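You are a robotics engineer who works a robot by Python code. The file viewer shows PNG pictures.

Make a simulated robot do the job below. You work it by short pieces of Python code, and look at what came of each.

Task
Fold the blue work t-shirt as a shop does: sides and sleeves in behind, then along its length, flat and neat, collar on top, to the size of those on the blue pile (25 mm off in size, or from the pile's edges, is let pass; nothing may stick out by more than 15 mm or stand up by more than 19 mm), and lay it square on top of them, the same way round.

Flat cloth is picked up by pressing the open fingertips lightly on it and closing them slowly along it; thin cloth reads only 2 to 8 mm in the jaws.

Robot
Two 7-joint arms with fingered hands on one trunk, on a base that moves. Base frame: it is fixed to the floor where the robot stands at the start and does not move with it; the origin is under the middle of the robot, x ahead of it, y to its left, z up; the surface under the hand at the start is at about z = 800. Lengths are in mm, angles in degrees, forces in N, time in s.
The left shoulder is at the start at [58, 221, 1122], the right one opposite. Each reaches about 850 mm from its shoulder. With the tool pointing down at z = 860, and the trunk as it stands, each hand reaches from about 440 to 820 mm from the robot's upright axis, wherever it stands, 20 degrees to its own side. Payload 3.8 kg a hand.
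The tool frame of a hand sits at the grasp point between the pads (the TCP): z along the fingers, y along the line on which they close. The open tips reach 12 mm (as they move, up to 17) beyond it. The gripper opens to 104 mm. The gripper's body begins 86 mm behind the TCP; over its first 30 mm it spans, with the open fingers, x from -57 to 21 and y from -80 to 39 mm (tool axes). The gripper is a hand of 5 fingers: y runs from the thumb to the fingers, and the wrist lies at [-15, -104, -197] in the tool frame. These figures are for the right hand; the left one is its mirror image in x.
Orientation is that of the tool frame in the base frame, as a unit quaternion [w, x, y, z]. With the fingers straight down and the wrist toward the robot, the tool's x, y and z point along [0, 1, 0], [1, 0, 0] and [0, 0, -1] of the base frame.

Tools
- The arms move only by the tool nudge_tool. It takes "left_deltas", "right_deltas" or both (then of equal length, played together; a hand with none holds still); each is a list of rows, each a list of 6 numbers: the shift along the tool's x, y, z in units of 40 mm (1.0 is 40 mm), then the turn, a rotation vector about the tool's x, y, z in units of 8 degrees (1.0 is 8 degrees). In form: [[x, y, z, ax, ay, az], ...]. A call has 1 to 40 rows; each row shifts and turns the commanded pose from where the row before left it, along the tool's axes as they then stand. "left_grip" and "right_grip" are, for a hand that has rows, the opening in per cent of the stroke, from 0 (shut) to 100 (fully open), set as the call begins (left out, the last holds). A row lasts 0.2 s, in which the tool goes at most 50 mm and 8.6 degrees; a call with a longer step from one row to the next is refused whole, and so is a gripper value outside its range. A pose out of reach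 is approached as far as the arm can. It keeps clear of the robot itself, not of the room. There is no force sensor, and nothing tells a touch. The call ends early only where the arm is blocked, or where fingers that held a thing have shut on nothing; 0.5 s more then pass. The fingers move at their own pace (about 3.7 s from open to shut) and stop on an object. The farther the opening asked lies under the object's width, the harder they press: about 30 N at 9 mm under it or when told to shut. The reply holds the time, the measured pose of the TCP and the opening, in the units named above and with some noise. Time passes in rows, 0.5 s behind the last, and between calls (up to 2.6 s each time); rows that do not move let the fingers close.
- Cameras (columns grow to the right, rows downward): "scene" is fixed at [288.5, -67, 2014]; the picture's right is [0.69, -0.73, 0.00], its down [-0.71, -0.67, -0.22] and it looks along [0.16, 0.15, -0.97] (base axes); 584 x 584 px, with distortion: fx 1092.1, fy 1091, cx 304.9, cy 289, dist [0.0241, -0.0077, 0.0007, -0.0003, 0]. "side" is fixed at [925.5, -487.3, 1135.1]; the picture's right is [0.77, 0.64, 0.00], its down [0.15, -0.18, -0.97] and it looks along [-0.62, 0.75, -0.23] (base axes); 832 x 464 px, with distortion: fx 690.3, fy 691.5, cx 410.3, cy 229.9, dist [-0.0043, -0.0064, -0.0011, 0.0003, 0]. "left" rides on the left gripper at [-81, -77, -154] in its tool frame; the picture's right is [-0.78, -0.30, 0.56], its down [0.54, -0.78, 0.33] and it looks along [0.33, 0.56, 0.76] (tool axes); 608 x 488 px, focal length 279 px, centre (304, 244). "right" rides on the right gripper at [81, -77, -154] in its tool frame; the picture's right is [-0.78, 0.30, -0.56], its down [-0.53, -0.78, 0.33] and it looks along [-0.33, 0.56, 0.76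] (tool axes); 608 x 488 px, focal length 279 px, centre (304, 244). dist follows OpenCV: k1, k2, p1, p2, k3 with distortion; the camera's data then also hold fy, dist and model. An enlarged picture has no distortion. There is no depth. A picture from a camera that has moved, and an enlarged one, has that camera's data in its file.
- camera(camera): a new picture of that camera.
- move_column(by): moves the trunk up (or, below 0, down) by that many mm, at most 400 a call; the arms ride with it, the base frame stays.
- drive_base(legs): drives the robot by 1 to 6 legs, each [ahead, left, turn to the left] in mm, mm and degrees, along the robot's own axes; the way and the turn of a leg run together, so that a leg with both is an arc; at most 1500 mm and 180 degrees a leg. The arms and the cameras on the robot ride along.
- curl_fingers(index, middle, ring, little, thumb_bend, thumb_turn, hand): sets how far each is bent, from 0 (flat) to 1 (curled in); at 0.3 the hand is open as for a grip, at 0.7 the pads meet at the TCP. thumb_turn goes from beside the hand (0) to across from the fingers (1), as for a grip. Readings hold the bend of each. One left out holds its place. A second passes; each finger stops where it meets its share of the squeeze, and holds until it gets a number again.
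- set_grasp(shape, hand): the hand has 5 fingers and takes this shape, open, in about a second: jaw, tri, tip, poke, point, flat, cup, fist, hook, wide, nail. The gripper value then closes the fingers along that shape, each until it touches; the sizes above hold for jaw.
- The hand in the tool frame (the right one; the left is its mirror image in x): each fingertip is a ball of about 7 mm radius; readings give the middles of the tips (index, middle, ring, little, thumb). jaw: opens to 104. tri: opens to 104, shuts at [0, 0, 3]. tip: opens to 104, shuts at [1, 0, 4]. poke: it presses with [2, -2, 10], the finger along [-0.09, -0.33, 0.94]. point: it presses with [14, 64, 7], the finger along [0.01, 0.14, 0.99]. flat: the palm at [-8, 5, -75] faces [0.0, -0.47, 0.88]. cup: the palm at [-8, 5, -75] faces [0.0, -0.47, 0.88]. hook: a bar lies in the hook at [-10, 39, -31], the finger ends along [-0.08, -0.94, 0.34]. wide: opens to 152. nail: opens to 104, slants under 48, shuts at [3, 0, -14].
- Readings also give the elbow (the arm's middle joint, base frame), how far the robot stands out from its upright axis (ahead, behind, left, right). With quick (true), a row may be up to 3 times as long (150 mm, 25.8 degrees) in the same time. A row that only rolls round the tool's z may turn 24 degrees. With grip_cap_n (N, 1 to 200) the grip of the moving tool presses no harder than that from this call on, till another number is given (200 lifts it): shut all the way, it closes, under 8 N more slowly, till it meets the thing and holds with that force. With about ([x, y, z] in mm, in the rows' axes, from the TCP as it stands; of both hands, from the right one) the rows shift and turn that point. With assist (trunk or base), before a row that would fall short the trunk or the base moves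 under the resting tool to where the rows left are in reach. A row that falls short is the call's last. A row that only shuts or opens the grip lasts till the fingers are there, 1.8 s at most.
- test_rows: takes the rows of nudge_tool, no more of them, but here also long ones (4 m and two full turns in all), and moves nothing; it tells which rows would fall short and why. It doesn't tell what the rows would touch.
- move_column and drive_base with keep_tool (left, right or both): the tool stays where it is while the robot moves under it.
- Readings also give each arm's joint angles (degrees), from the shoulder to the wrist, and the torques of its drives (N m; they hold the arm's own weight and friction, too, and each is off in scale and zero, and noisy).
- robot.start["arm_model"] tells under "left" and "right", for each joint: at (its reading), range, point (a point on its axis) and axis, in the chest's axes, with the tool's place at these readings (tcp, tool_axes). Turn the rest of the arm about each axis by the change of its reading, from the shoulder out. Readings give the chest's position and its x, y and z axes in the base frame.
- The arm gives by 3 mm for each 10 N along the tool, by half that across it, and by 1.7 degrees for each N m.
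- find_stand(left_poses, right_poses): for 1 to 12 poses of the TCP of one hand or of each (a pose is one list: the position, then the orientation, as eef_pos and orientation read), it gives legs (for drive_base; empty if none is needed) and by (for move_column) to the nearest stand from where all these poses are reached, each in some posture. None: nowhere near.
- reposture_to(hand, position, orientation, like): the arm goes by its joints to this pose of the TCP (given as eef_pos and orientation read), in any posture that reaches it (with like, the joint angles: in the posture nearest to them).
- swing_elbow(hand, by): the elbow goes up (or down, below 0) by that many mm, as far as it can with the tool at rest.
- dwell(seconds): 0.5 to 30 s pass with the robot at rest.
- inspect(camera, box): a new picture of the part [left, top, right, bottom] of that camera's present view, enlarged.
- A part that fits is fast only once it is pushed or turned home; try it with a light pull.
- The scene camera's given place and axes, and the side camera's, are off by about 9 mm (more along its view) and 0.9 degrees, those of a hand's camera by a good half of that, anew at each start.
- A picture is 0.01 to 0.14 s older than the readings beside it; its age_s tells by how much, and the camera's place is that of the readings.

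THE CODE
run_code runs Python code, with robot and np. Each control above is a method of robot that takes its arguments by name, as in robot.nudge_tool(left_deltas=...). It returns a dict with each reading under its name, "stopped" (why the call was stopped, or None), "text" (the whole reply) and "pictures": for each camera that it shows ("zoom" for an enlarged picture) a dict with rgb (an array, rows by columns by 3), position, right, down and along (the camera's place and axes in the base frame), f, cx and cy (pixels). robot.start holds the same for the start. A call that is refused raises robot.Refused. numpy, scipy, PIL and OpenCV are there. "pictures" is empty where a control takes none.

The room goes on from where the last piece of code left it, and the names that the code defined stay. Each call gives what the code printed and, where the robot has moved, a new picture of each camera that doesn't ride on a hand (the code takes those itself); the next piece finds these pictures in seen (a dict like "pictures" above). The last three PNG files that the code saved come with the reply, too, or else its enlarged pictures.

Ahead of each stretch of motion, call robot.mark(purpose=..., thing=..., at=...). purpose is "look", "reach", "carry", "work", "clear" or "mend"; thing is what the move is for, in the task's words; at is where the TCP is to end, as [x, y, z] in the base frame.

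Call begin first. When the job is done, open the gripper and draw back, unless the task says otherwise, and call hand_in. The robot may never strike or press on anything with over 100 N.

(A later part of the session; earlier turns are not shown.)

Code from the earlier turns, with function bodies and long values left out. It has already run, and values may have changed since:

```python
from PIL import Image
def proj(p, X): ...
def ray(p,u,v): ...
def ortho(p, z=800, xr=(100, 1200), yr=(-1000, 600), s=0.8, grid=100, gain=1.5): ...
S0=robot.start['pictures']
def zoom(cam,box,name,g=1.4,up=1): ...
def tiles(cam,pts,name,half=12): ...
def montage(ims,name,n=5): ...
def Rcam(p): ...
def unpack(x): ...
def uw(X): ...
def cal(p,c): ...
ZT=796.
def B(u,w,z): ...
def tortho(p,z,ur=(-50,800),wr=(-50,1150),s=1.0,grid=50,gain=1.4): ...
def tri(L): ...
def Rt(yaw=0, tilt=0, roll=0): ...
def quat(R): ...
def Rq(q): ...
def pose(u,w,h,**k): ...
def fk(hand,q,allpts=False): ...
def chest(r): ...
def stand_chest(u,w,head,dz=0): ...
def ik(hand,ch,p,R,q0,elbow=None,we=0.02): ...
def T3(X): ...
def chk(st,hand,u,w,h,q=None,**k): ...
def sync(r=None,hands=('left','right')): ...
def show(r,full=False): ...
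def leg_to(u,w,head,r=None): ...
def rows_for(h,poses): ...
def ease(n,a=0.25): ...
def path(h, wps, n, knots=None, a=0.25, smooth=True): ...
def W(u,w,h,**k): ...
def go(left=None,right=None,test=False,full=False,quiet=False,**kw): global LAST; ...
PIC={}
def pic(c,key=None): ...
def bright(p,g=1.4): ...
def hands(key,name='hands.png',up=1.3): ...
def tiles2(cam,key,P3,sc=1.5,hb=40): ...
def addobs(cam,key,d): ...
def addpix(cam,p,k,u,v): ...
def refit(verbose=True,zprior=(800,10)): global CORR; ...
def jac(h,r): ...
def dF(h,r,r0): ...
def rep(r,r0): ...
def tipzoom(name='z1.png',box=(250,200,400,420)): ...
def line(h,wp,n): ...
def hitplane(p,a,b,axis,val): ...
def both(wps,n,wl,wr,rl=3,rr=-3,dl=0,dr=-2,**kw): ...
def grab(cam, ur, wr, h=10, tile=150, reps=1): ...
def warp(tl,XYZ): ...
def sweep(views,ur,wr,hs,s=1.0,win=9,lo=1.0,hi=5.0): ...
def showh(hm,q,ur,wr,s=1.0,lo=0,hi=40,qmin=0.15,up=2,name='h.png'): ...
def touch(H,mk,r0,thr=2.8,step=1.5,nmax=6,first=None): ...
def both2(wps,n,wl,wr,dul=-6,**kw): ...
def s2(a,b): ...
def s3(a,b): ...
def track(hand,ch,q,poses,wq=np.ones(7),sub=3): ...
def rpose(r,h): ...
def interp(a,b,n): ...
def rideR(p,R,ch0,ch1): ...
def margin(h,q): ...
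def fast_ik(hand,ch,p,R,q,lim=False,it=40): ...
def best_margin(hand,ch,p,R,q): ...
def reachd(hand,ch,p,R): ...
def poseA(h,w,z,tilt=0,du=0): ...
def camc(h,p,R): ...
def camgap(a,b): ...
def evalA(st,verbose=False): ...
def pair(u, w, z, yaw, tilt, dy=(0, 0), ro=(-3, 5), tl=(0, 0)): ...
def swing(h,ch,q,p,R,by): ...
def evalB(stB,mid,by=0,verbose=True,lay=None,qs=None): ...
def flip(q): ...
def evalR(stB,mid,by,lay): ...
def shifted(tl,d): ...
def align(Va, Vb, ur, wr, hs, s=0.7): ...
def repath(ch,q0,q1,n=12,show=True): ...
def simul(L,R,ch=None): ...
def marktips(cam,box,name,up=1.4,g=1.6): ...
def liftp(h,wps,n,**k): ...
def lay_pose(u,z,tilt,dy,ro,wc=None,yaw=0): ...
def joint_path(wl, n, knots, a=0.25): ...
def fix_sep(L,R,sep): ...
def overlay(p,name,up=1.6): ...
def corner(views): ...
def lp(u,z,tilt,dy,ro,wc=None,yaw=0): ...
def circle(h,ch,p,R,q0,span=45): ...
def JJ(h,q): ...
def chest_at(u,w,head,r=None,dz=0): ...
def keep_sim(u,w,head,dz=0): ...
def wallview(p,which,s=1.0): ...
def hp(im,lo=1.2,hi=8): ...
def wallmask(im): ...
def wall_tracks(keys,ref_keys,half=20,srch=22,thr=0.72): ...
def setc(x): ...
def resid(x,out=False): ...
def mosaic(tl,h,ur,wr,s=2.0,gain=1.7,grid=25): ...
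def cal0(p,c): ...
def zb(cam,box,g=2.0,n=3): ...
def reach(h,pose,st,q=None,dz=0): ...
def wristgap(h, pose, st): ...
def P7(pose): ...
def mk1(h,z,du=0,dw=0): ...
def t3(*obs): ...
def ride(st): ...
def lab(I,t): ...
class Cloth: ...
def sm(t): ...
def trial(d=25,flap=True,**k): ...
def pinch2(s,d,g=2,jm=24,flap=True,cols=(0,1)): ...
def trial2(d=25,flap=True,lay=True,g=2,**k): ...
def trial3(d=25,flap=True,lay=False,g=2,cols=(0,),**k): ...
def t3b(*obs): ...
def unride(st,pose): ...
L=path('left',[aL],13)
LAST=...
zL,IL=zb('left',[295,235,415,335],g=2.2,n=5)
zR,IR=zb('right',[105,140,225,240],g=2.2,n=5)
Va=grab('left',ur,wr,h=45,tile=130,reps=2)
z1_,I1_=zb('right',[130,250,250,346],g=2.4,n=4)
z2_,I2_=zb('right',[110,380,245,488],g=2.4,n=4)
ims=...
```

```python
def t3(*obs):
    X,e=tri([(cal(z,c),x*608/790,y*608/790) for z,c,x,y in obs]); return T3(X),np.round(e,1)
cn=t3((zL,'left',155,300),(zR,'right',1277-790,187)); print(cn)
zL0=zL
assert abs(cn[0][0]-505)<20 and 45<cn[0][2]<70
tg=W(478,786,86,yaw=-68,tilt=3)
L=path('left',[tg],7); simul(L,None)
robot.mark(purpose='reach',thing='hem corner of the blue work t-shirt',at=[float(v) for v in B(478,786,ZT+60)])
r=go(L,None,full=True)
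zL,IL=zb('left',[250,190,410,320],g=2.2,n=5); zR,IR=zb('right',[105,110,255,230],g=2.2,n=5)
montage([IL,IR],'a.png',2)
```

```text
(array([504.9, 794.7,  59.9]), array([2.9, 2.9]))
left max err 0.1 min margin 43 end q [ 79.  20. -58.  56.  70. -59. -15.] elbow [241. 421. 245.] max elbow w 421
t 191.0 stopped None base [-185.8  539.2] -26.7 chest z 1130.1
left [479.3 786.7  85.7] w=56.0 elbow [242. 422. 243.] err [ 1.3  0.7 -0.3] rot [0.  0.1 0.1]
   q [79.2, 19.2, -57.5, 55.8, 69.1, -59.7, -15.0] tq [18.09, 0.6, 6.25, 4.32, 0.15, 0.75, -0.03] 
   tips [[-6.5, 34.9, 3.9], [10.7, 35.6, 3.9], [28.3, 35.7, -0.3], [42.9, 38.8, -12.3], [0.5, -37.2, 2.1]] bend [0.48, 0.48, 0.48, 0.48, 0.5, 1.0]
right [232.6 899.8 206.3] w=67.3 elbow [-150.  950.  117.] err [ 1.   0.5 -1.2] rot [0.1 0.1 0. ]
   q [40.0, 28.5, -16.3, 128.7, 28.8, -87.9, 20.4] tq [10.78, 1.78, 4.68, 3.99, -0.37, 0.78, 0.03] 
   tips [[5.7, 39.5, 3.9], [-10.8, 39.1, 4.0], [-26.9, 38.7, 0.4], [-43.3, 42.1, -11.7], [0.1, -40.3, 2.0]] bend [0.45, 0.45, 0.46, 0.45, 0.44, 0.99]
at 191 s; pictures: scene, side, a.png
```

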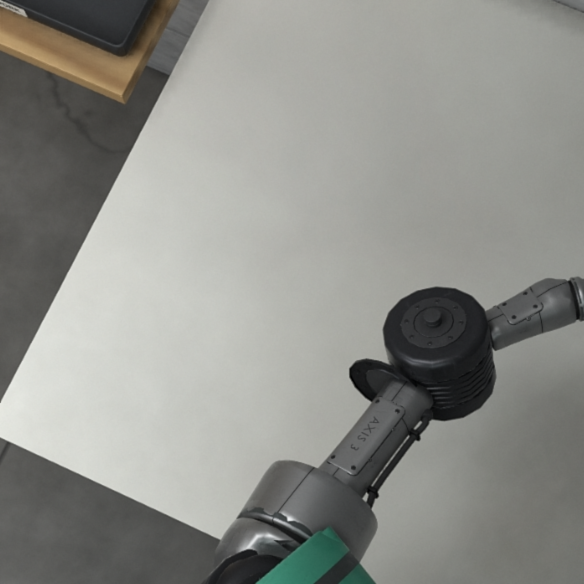

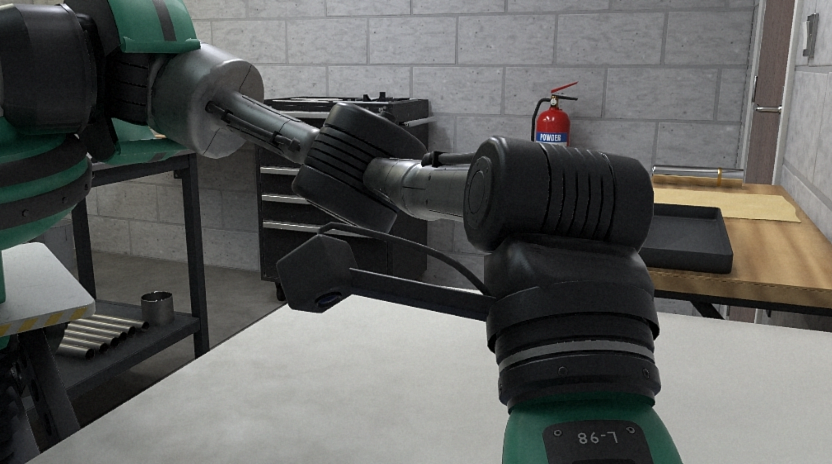

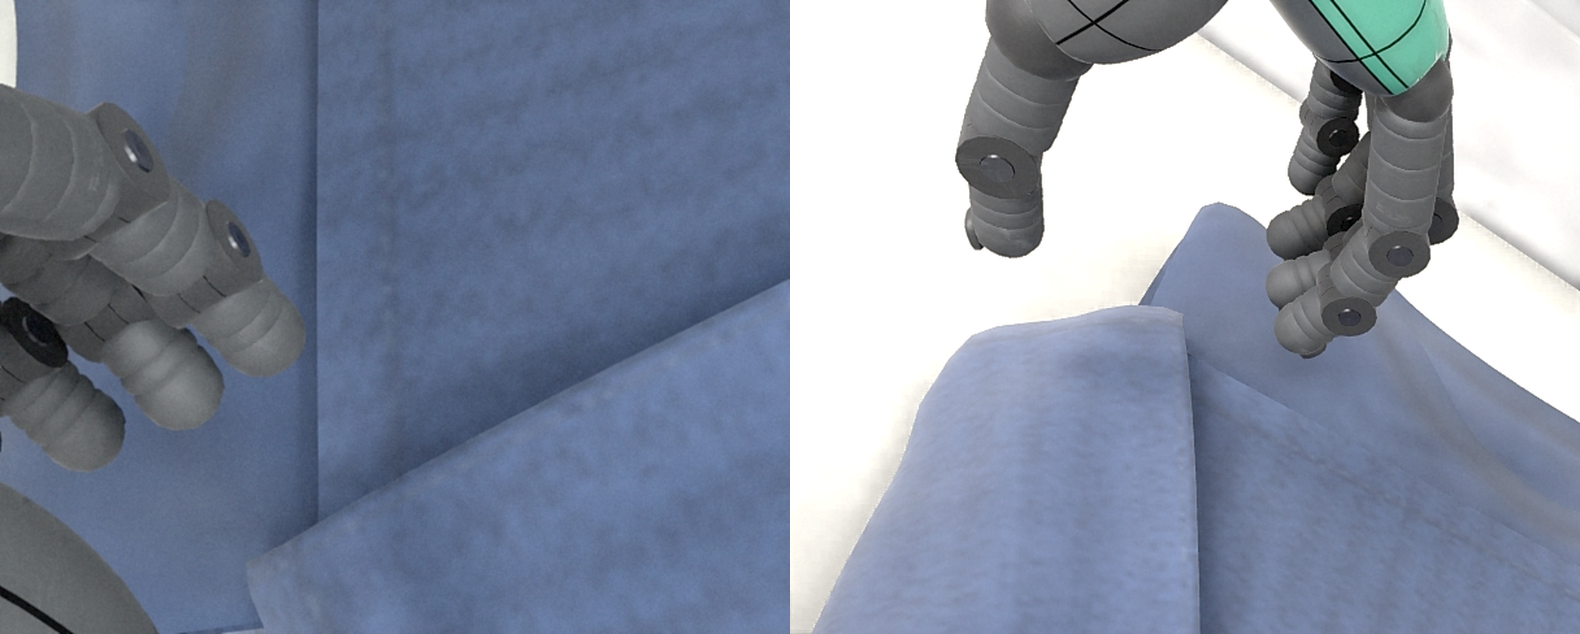

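```python
print('corner LL',t3((zL0,'left',155,300),(zL,'left',250,561)))
print('corner LR',t3((zL,'left',250,561),(zR,'right',1181-790,315)))
print('index tip LR',t3((zL,'left',262,335),(zR,'right',1302-790,325)))
print('middle tip LR',t3((zL,'left',182,388),(zR,'right',1292-790,285)))
p,R=np.array(LAST['left_eef_pos']),Rq(LAST['left_orientation'])
for t in LAST['left_fingertips']:
    X=p+R@np.array(t); print(T3(X),(proj(cal(zL,'left'),X)[0]*790/608).round(),(proj(cal(zR,'right'),X)[0]*790/608+[790,0]).round())
ur=(400,540); wr=(740,900)
Vc=grab('left',ur,wr,h=48,tile=90,reps=3)
Va0=[z for z in Va]
Vc2=align(Va0,Vc,ur,wr,np.arange(20,80,2.),s=0.9)
hm,q,_=sweep([Va0,Vc2],ur,wr,np.arange(10,85,1.),s=1.3,win=7)
I=showh(hm,q,ur,wr,s=1.3,lo=20,hi=80,up=3,qmin=0.2)
```

```text
corner LL (array([509.7, 795.9,  49.8]), array([0.8, 0.8]))
corner LR (array([503.9, 795.5,  60.1]), array([1.8, 1.8]))
index tip LR (array([481.9, 820.8,  91.6]), array([3.1, 3.1]))
middle tip LR (array([495.7, 814.6,  92.1]), array([2.8, 2.8]))
[486.3 821.6  83.6] [256. 337.] [1284.  342.]
[502.6 815.9  83.7] [170. 390.] [1278.  300.]
[518.8 809.2  87.9] [ 71. 438.] [1277.  247.]
[533.3 806.  100.1] [-51. 449.] [1298.  185.]
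[465.9 752.2  81.7] [375. 827.] [988. 229.]
offset -1.0 [0.35, 0.49, 0.61, 0.68, 0.68, 0.63, 0.55, 0.46, 0.34, 0.21, 0.09]
at 191 s; pictures: h.png
```

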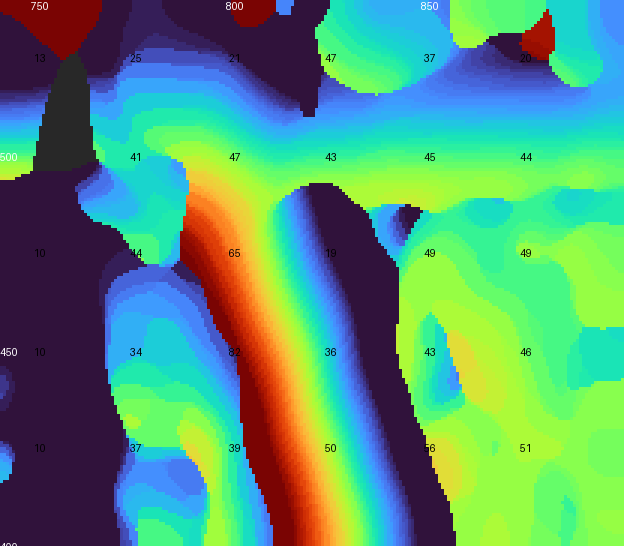

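```python
r0=LAST
mk=lambda h,z: W(473,786,z,yaw=-68,tilt=10)
r=go(path('left',[mk('left',53)],5),None,quiet=True); rep(r,r0)
if dF('left',r,r0)[3]<1.5:
    r=go([mk('left',50.5)],None,quiet=True); rep(r,r0)
zL,IL=zb('left',[250,200,440,360],g=2.2,n=4); zR,IR=zb('right',[105,120,255,240],g=2.2,n=4)
montage([IL,IR],'a.png',2)
```

```text
left  cmd h 53.0 pos [474.6 785.9  52.9] w 56.0 F [-0.6 -1.1  0.6 -0.4] tq [17.78, 0.24, 6.49, 4.0, 0.23, 0.9, -0.1] tipz [ 3.9  3.9 -0.3  2.1] tipy [ 34.9  35.6  35.7 -37.2]
  right cmd h 207.5 pos [232.6 899.6 206.4] w 67.3 F [ 0.3  0.1 -0.3 -0.1] tq [10.85, 1.68, 4.64, 4.16, -0.36, 0.8, -0.01] tipz [3.9 4.  0.4 2. ] tipy [ 39.5  39.1  38.7 -40.3]
  left  cmd h 50.5 pos [474.9 786.6  51. ] w 56.0 F [-1.2 -1.4  2.3  0.9] tq [16.48, 0.45, 6.23, 3.54, 0.06, 0.8, -0.1] tipz [ 3.9  3.9 -0.3  2.1] tipy [ 34.9  35.6  35.7 -37.2]
  right cmd h 207.5 pos [232.5 899.6 206.5] w 67.3 F [-0.1 -0.   0.1  0. ] tq [10.72, 1.92, 4.69, 3.96, -0.36, 0.79, 0.0] tipz [3.9 4.  0.4 2. ] tipy [ 39.5  39.1  38.7 -40.3]
at 193 s; pictures: scene, side, a.png
```

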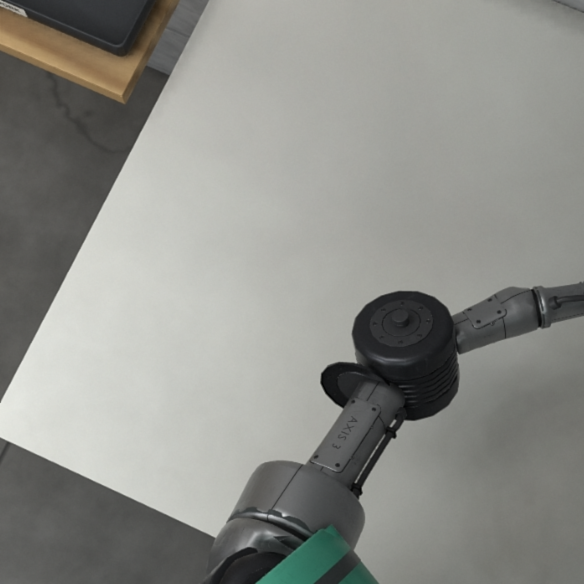

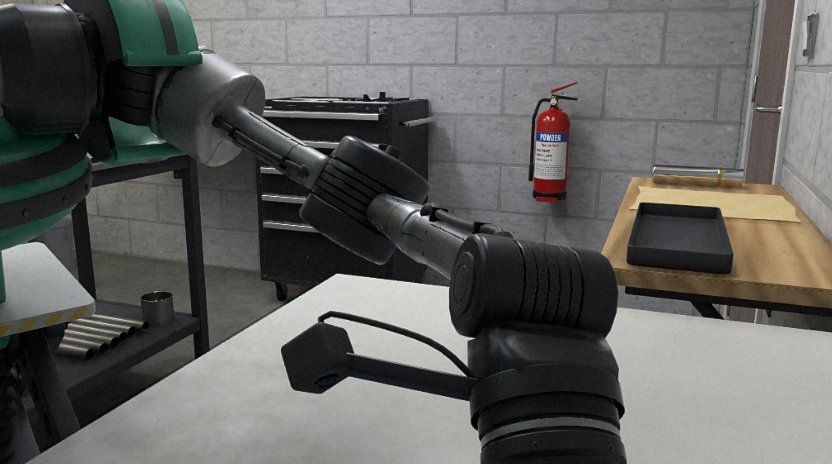

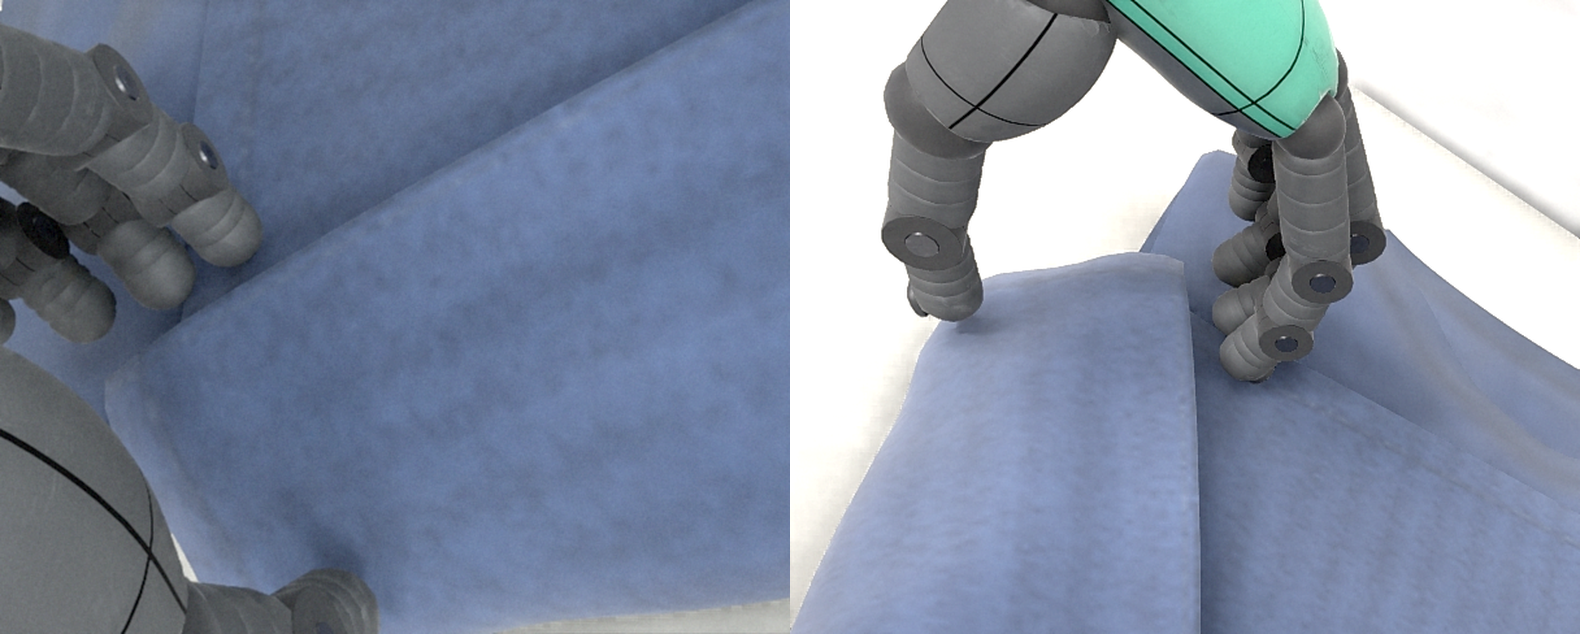

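```python
r=go(line('left',mk('left',51),4),None,quiet=True,left_grip=24); rep(r,r0)
zL,IL=zb('left',[250,200,440,360],g=2.2,n=4); zR,IR=zb('right',[105,120,255,240],g=2.2,n=4)
montage([IL,IR],'a.png',2)
```

```text
left  cmd h 51.0 pos [474.7 787.6  53.8] w 14.1 F [-0.1  0.3  5.5  5.7] tq [13.94, 1.47, 4.33, 2.97, -0.12, 0.02, -0.14] tipz [3.8 2.6 0.  0.3] tipy [13.4 13.3  8.5 -9.8]
  right cmd h 207.5 pos [231.9 899.6 206.6] w 67.3 F [0.  0.1 0.2 0.2] tq [10.75, 1.79, 4.49, 3.99, -0.35, 0.76, 0.01] tipz [3.9 4.  0.4 2. ] tipy [ 39.5  39.1  38.7 -40.3]
at 195 s; pictures: scene, side, a.png
```

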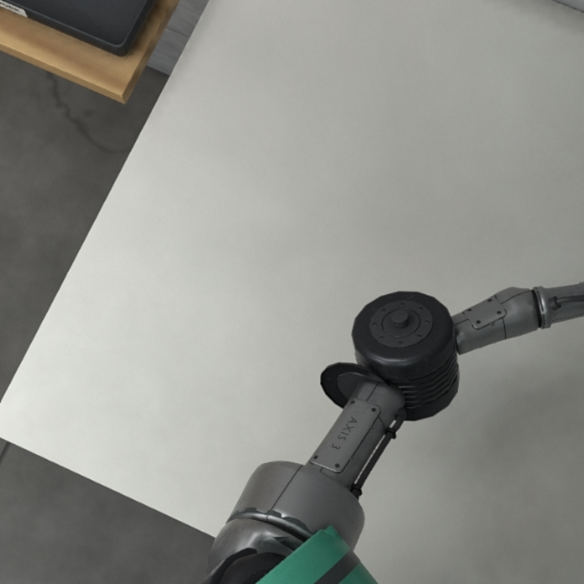

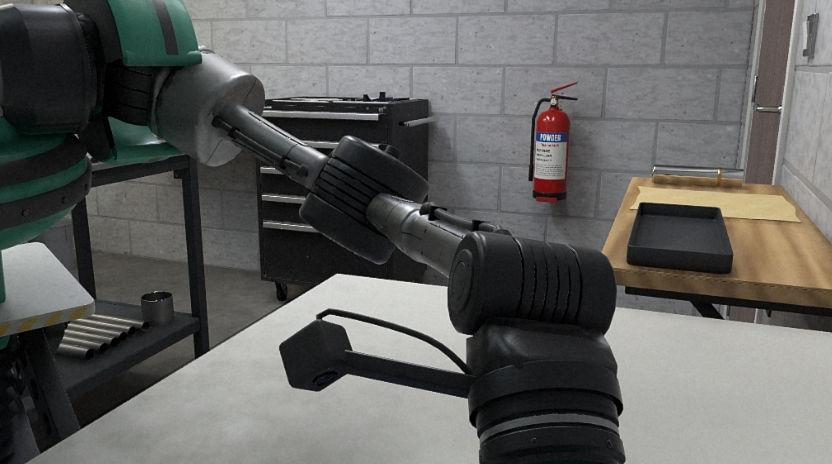

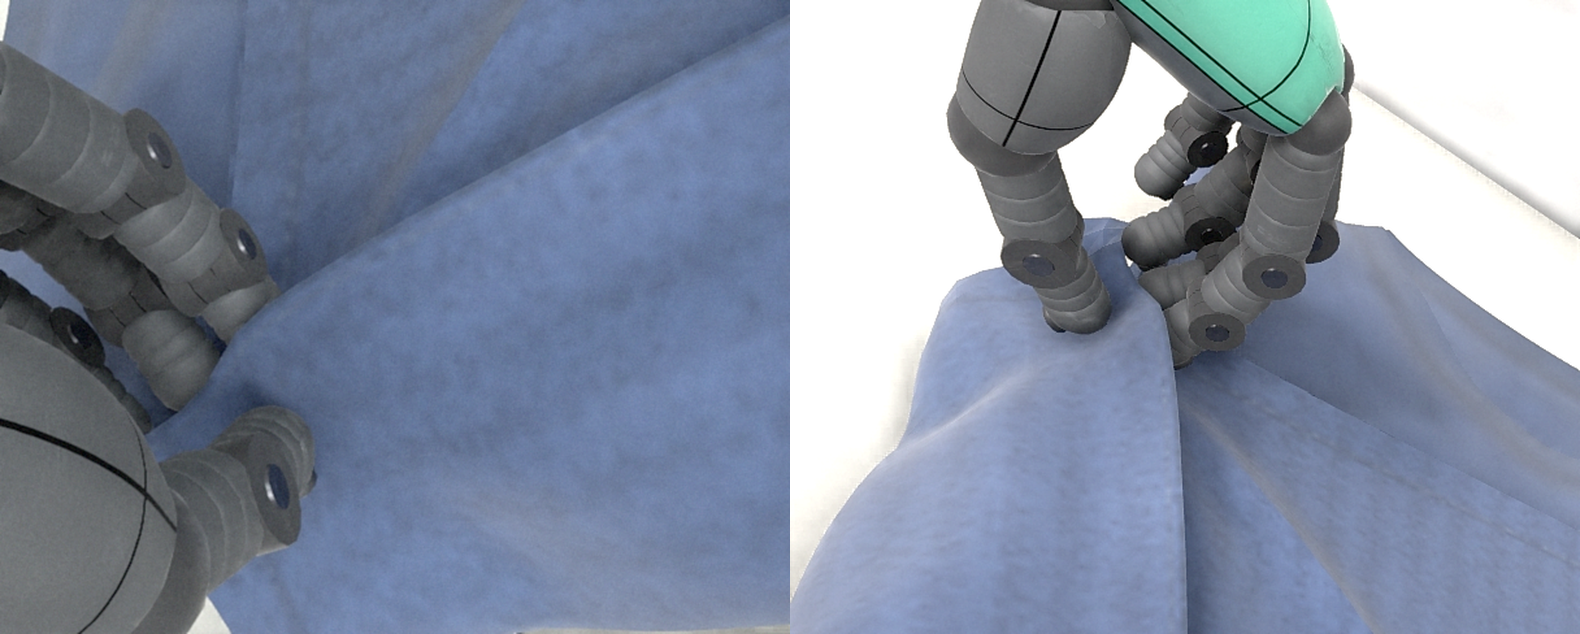

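```python
yv=np.array([np.cos(np.radians(68)),np.sin(np.radians(68))])
mk2=lambda s,z,t=10: W(473-s*yv[0]*0.6,786-s*yv[1],z,yaw=-68,tilt=t)
L=path('left',[mk2(2,59),mk2(18,59),mk2(34,50,6)],8,knots=[0,0.25,0.6,1])
r=go(L,None,quiet=True); rep(r,r0)
zL,IL=zb('left',[250,200,440,360],g=2.2,n=4); zR,IR=zb('right',[85,120,235,240],g=2.2,n=4)
montage([IL,IR],'a.png',2)
```

```text
left  cmd h 50.0 pos [467.  754.8  49.7] w 23.5 F [-0.5 -0.   0.5  0.4] tq [17.56, 0.53, 6.72, 3.7, 0.13, 0.75, -0.1] tipz [ 3.9  4.1 -0.4  3.1] tipy [ 19.7  19.9  20.8 -19.8]
  right cmd h 207.5 pos [232.4 899.7 206.5] w 67.3 F [ 0.3 -0.1 -0.3 -0.1] tq [10.68, 1.81, 4.94, 4.06, -0.39, 0.77, 0.05] tipz [3.9 4.  0.4 2. ] tipy [ 39.5  39.1  38.7 -40.3]
at 197 s; pictures: scene, side, a.png
```

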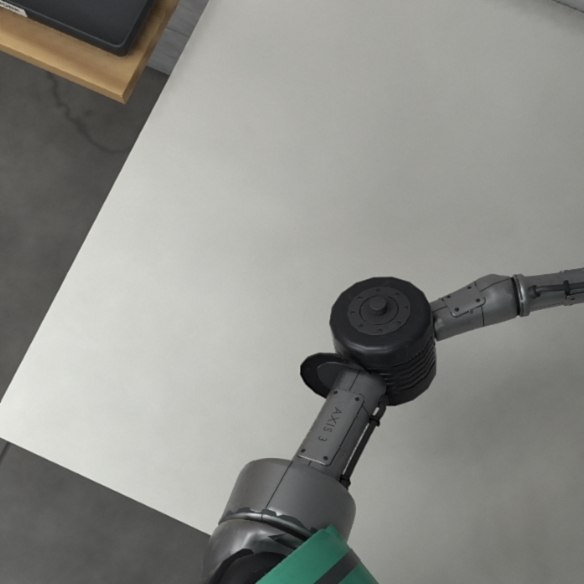

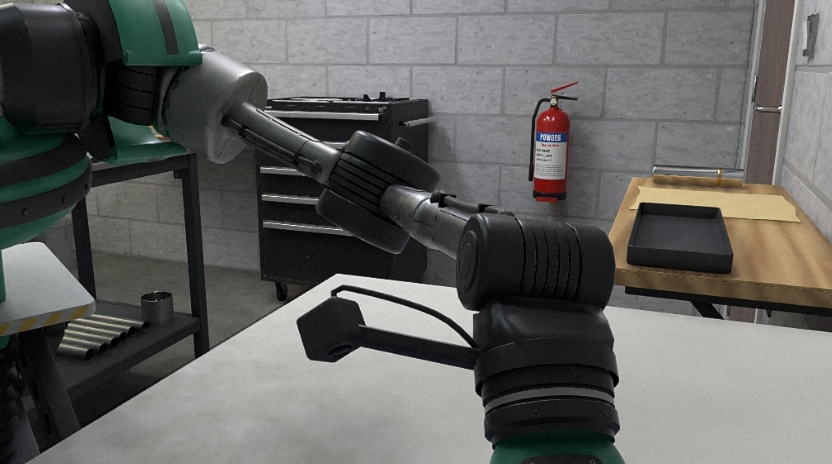

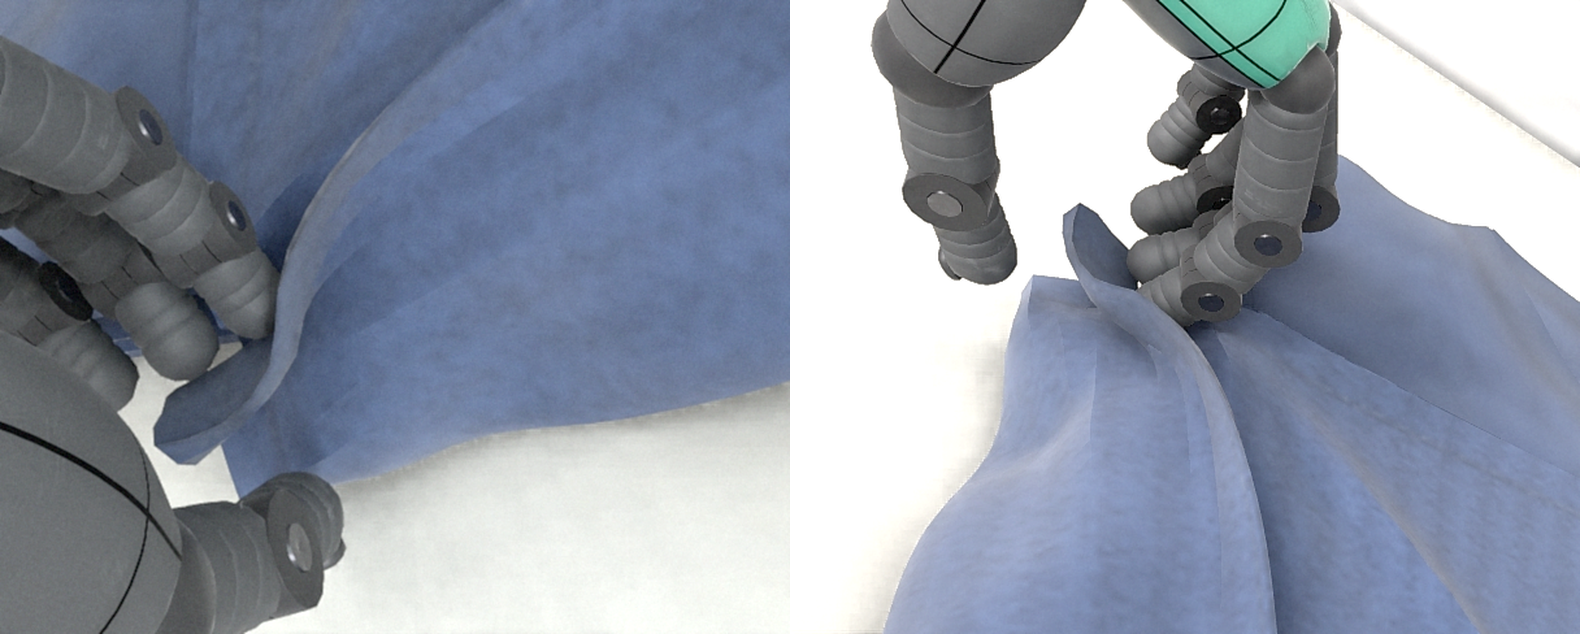

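```python
p,R=np.array(LAST['left_eef_pos']),Rq(LAST['left_orientation'])
for t in LAST['left_fingertips']:
    X=p+R@np.array(t); print(T3(X),(proj(cal(zL,'left'),X)[0]*790/608).round(),(proj(cal(zR,'right'),X)[0]*790/608+[790,0]).round())
print('thumb',t3((zL,'left',303,512),(zR,'right',985-790,256)))
print('middle',t3((zL,'left',182,343),(zR,'right',1152-790,258)))
print('corner',t3((zL,'left',160,440),(zR,'right',1078-790,206)))
print('edge mid',t3((zL,'left',265,385),(zR,'right',1100-790,290)))
print('lower hem apex',t3((zL,'left',238,495),(zR,'right',1032-790,277)))
```

```text
[469.2 775.5  47.8] [244. 303.] [1146.  319.]
[485.5 769.1  47.7] [171. 349.] [1143.  274.]
[500.6 763.4  52.2] [ 91. 381.] [1148.  222.]
[514.7 757.7  63.8] [-10. 403.] [1160.  155.]
[459.3 737.   44.6] [291. 521.] [967. 263.]
thumb (array([454.9, 738.8,  51. ]), array([2.3, 2.3]))
middle (array([479.2, 768.3,  55.9]), array([2.6, 2.6]))
corner (array([477. , 749.2,  61.2]), array([2.1, 2.1]))
edge mid (array([466.3, 761.8,  48.3]), array([3.1, 3.1]))
lower hem apex (array([481.7, 746.3,  30.5]), array([1.2, 1.2]))
at 197 s; pictures: none, as the robot has not moved
```

```python
r=go(path('left',[W(473,747,36,yaw=-68,tilt=19)],5),None,quiet=True); rep(r,r0)
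zL,IL=zb('left',[250,200,440,360],g=2.2,n=4); zR,IR=zb('right',[85,120,235,240],g=2.2,n=4)
montage([IL,IR],'a.png',2)
```

```text
left  cmd h 36.0 pos [475.2 747.5  35.3] w 23.5 F [ 0.1  0.8 -1.2 -0.6] tq [16.58, 1.46, 7.35, 4.34, 0.27, 0.88, -0.11] tipz [ 3.9  4.1 -0.4  3.1] tipy [ 19.7  19.9  20.8 -19.8]
  right cmd h 207.5 pos [232.4 899.8 206.5] w 67.3 F [-0.3 -0.1  0.1 -0.1] tq [10.96, 1.78, 4.61, 3.92, -0.4, 0.8, 0.03] tipz [3.9 4.  0.4 2. ] tipy [ 39.5  39.1  38.7 -40.3]
at 198 s; pictures: scene, side, a.png
```

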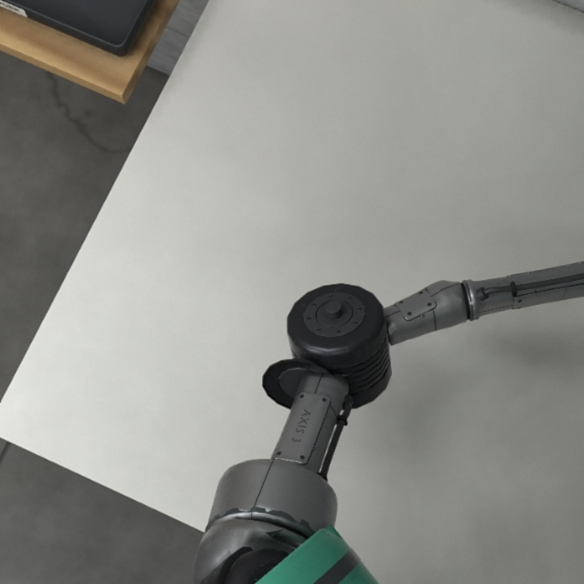

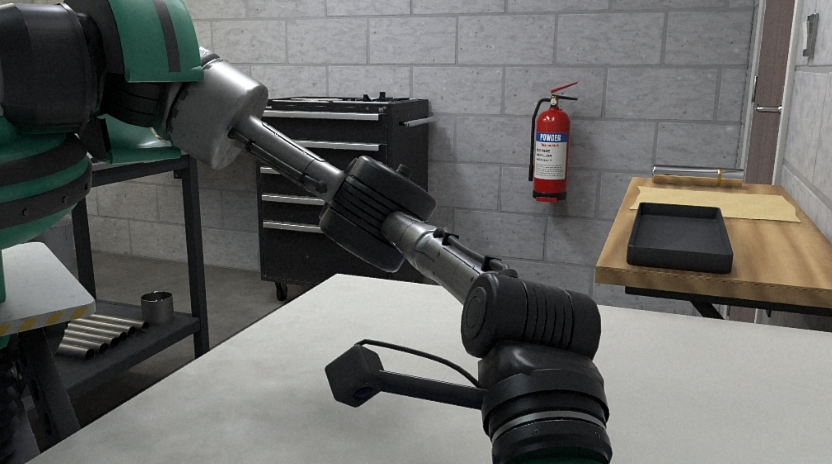

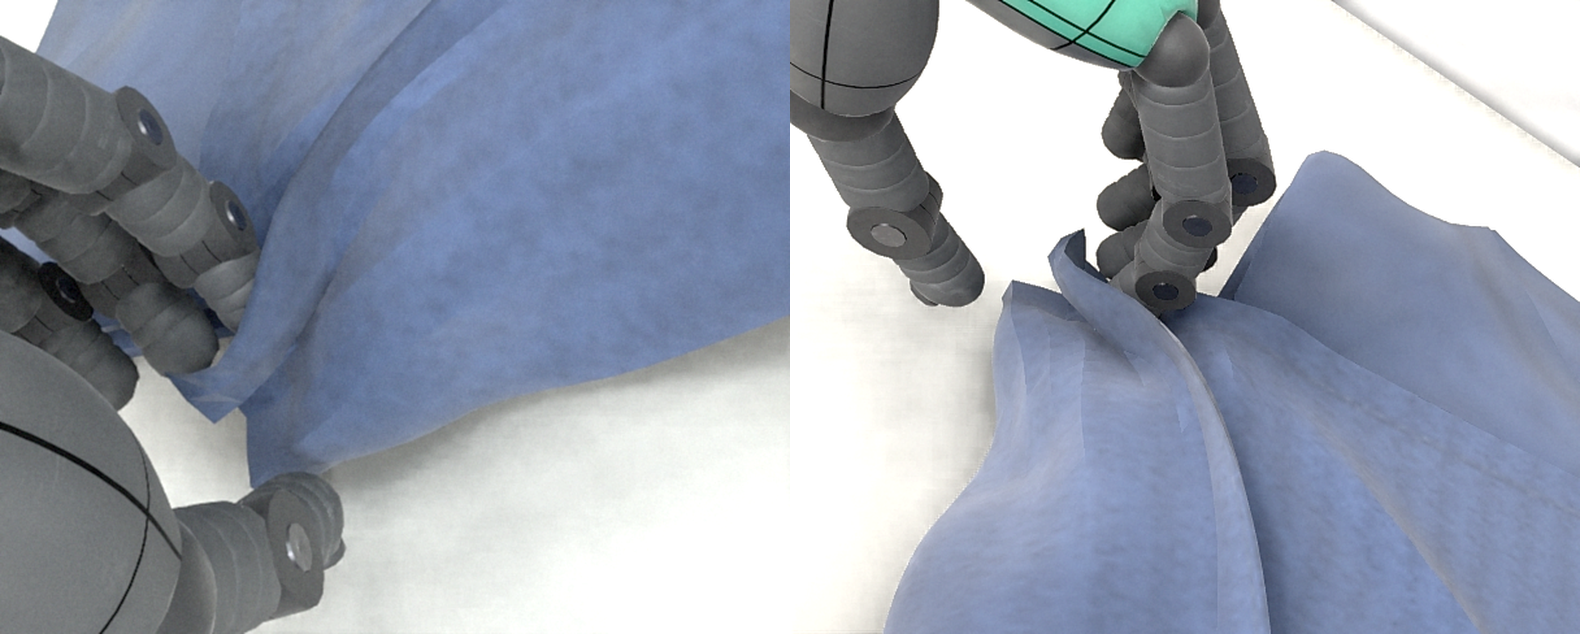

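```python
r=go(line('left',W(471.5,747,35,yaw=-68,tilt=17),6),None,quiet=True,left_grip=0); rep(r,r0)
robot.mark(purpose='mend',thing='blue work t-shirt, drawn off the pile by its hem corner',at=[float(v) for v in B(490,60,ZT+110)])
r=go(path('left',[W(478,725,100,yaw=-66,tilt=12)],6),None,quiet=True); rep(r,r0)
zL,IL=zb('left',[250,200,440,360],g=2.2,n=4); zR,IR=zb('right',[50,70,240,222],g=2.2,n=4)
montage([IL,IR],'a.png',2)
```

```text
left  cmd h 35.0 pos [473.3 748.3  35. ] w 0.0 F [-0.3  0.6 -0.5 -0.2] tq [15.98, 1.85, 7.07, 4.31, 0.14, 0.86, -0.08] tipz [5.7 4.8 0.1 4.2] tipy [  5.    4.5  -0.3 -10.2]
  right cmd h 207.5 pos [232.4 899.7 206.4] w 67.3 F [ 0.3  0.1 -0.2 -0. ] tq [10.79, 1.71, 4.78, 4.09, -0.34, 0.78, 0.01] tipz [3.9 4.  0.4 2. ] tipy [ 39.5  39.1  38.7 -40.3]
  left  cmd h 100.0 pos [480.1 725.9  99.8] w 0.0 F [-0.7  0.4 -0.1  0. ] tq [16.77, 1.51, 7.25, 3.52, 0.16, 0.84, -0.1] tipz [5.9 2.2 0.1 0.8] tipy [ 8.3 -0.3 -0.3  1. ]
  right cmd h 207.5 pos [232.4 899.7 206.4] w 67.3 F [ 0.5 -0.1 -0.1  0.2] tq [10.93, 1.84, 4.88, 3.99, -0.38, 0.72, 0.02] tipz [3.9 4.  0.4 2. ] tipy [ 39.5  39.1  38.7 -40.3]
at 202 s; pictures: scene, side, a.png
```

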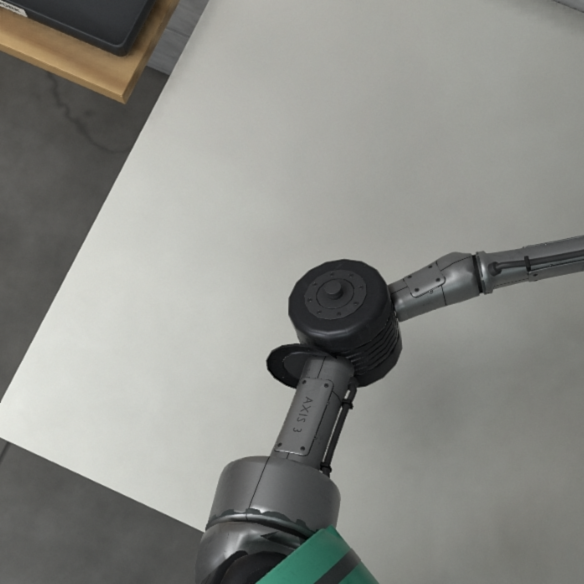

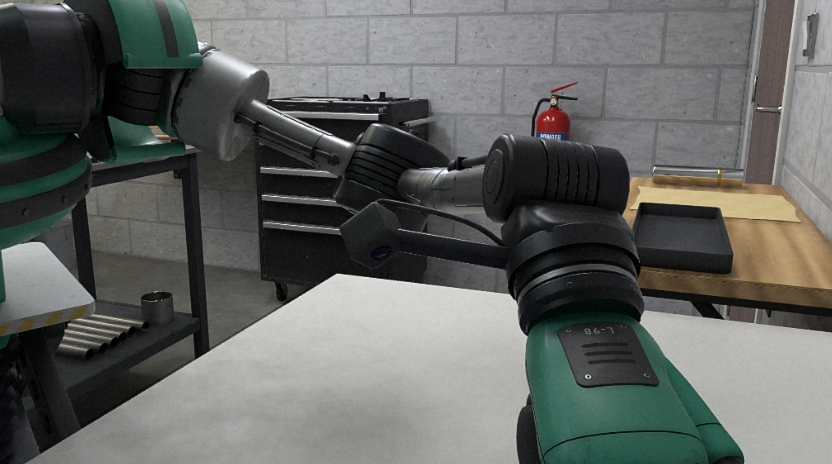

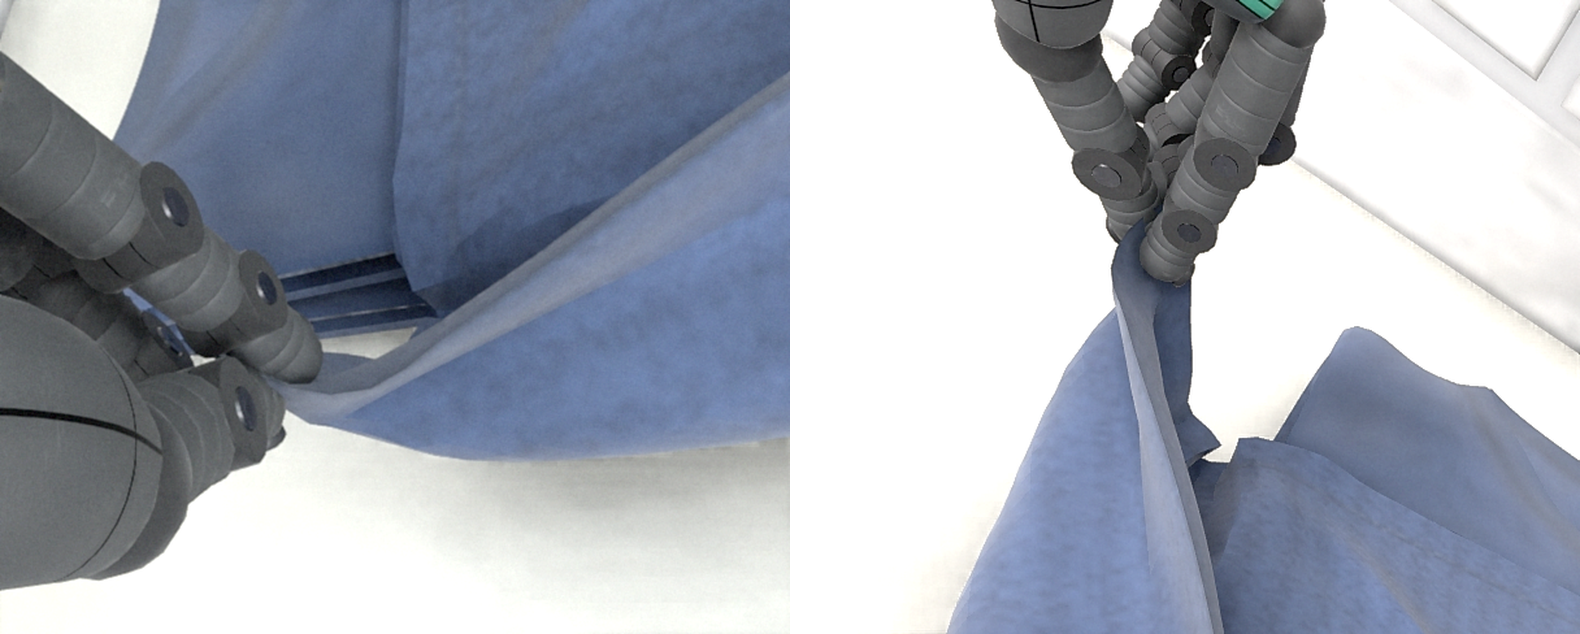

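```python
r=go(path('left',[W(500,680,185,yaw=-60,tilt=15)],6),None)
S2=(-270,320,-3)
rd=ride(S2); print({h:T3(rd[h][0]) for h in rd}, leg_to(*S2))
if not r['stopped']:
    r=robot.drive_base(legs=[leg_to(*S2)]); LAST=r; sync(); show(r,True)
hands('d2')
```

```text
t 203.5 stopped None base [-185.9  539.3] -26.7 chest z 1129.7
left [501.7 680.3 184.6] w=0.0 elbow [240. 299. 249.] err [ 1.7  0.3 -0.4] rot [0.4 0.  0.3]
right [232.4 899.7 206.3] w=67.3 elbow [-148.  950.  117.] err [ 0.8  0.4 -1.2] rot [0.1 0.1 0. ]
{'left': array([414.5, 173.1, 185. ]), 'right': array([257. , 481.8, 207.5])} [-138.5378343149615, 191.785926292431, 23.707896728666196]
t 206.3 stopped None base [-265.8  318.3] -2.1 chest z 1129.7
left [416.  165.6 184.6] w=0.0 elbow [ 21. -76. 248.] err [0. 0. 0.] rot [0. 0. 0.]
   q [74.7, 42.9, -48.9, 82.8, 71.7, -58.1, -4.6] tq [16.32, 2.74, 7.98, 2.97, -0.03, 0.97, -0.04] 
   tips [[-8.3, 8.2, 6.8], [11.8, -0.3, 2.2], [27.7, -0.3, 0.1], [43.1, 2.4, -11.5], [1.8, 2.0, 1.0]] bend [0.64, 0.72, 0.72, 0.71, 0.7, 1.0]
right [260.2 475.3 206.1] w=67.3 elbow [-68. 678. 117.] err [0. 0. 0.] rot [0. 0. 0.]
   q [40.1, 28.5, -16.3, 128.8, 28.9, -88.0, 20.4] tq [10.33, 1.55, 4.72, 3.9, -0.32, 0.79, 0.01] 
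   tips [[5.7, 39.5, 3.9], [-10.8, 39.1, 4.0], [-26.9, 38.7, 0.4], [-43.3, 42.1, -11.7], [0.1, -40.3, 2.0]] bend [0.45, 0.45, 0.46, 0.45, 0.44, 0.99]
at 207 s; pictures: scene, side, hands.png
```

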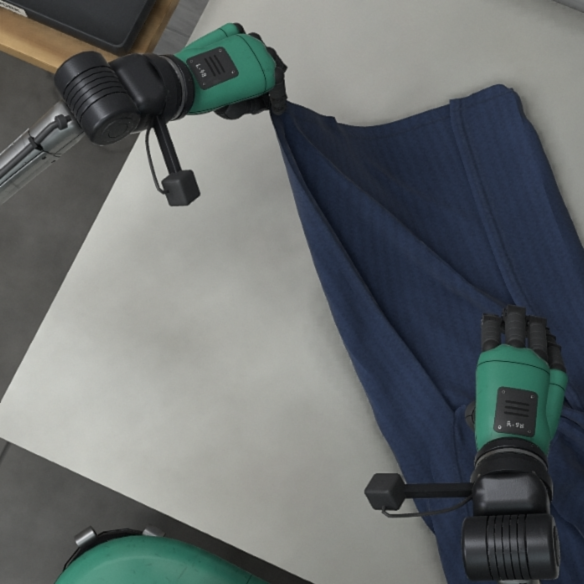

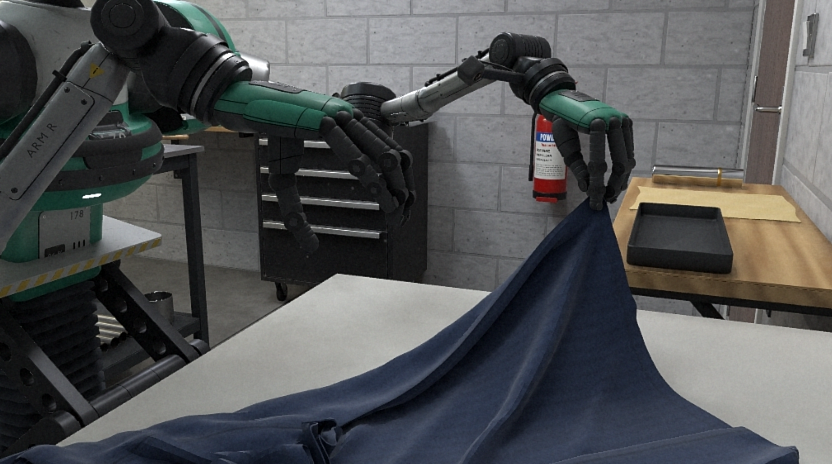

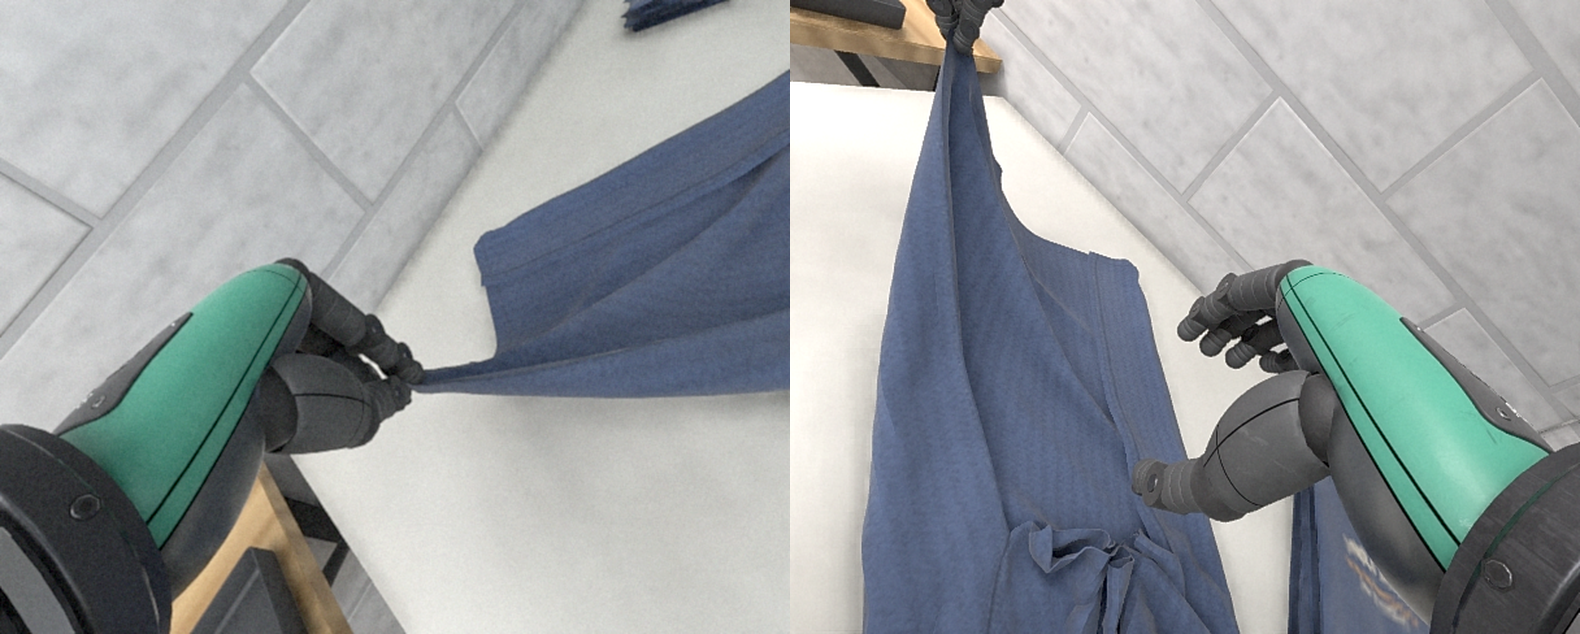

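```python
ims=[tortho(cal(pic(c),c),ZT+12,ur=(-150,750),wr=(50,1120),s=0.72,grid=100,gain=1.8) for c in ('scene','side','left','right')]
montage(ims,'a.png',2)
```

```text
at 207 s; pictures: a.png
```

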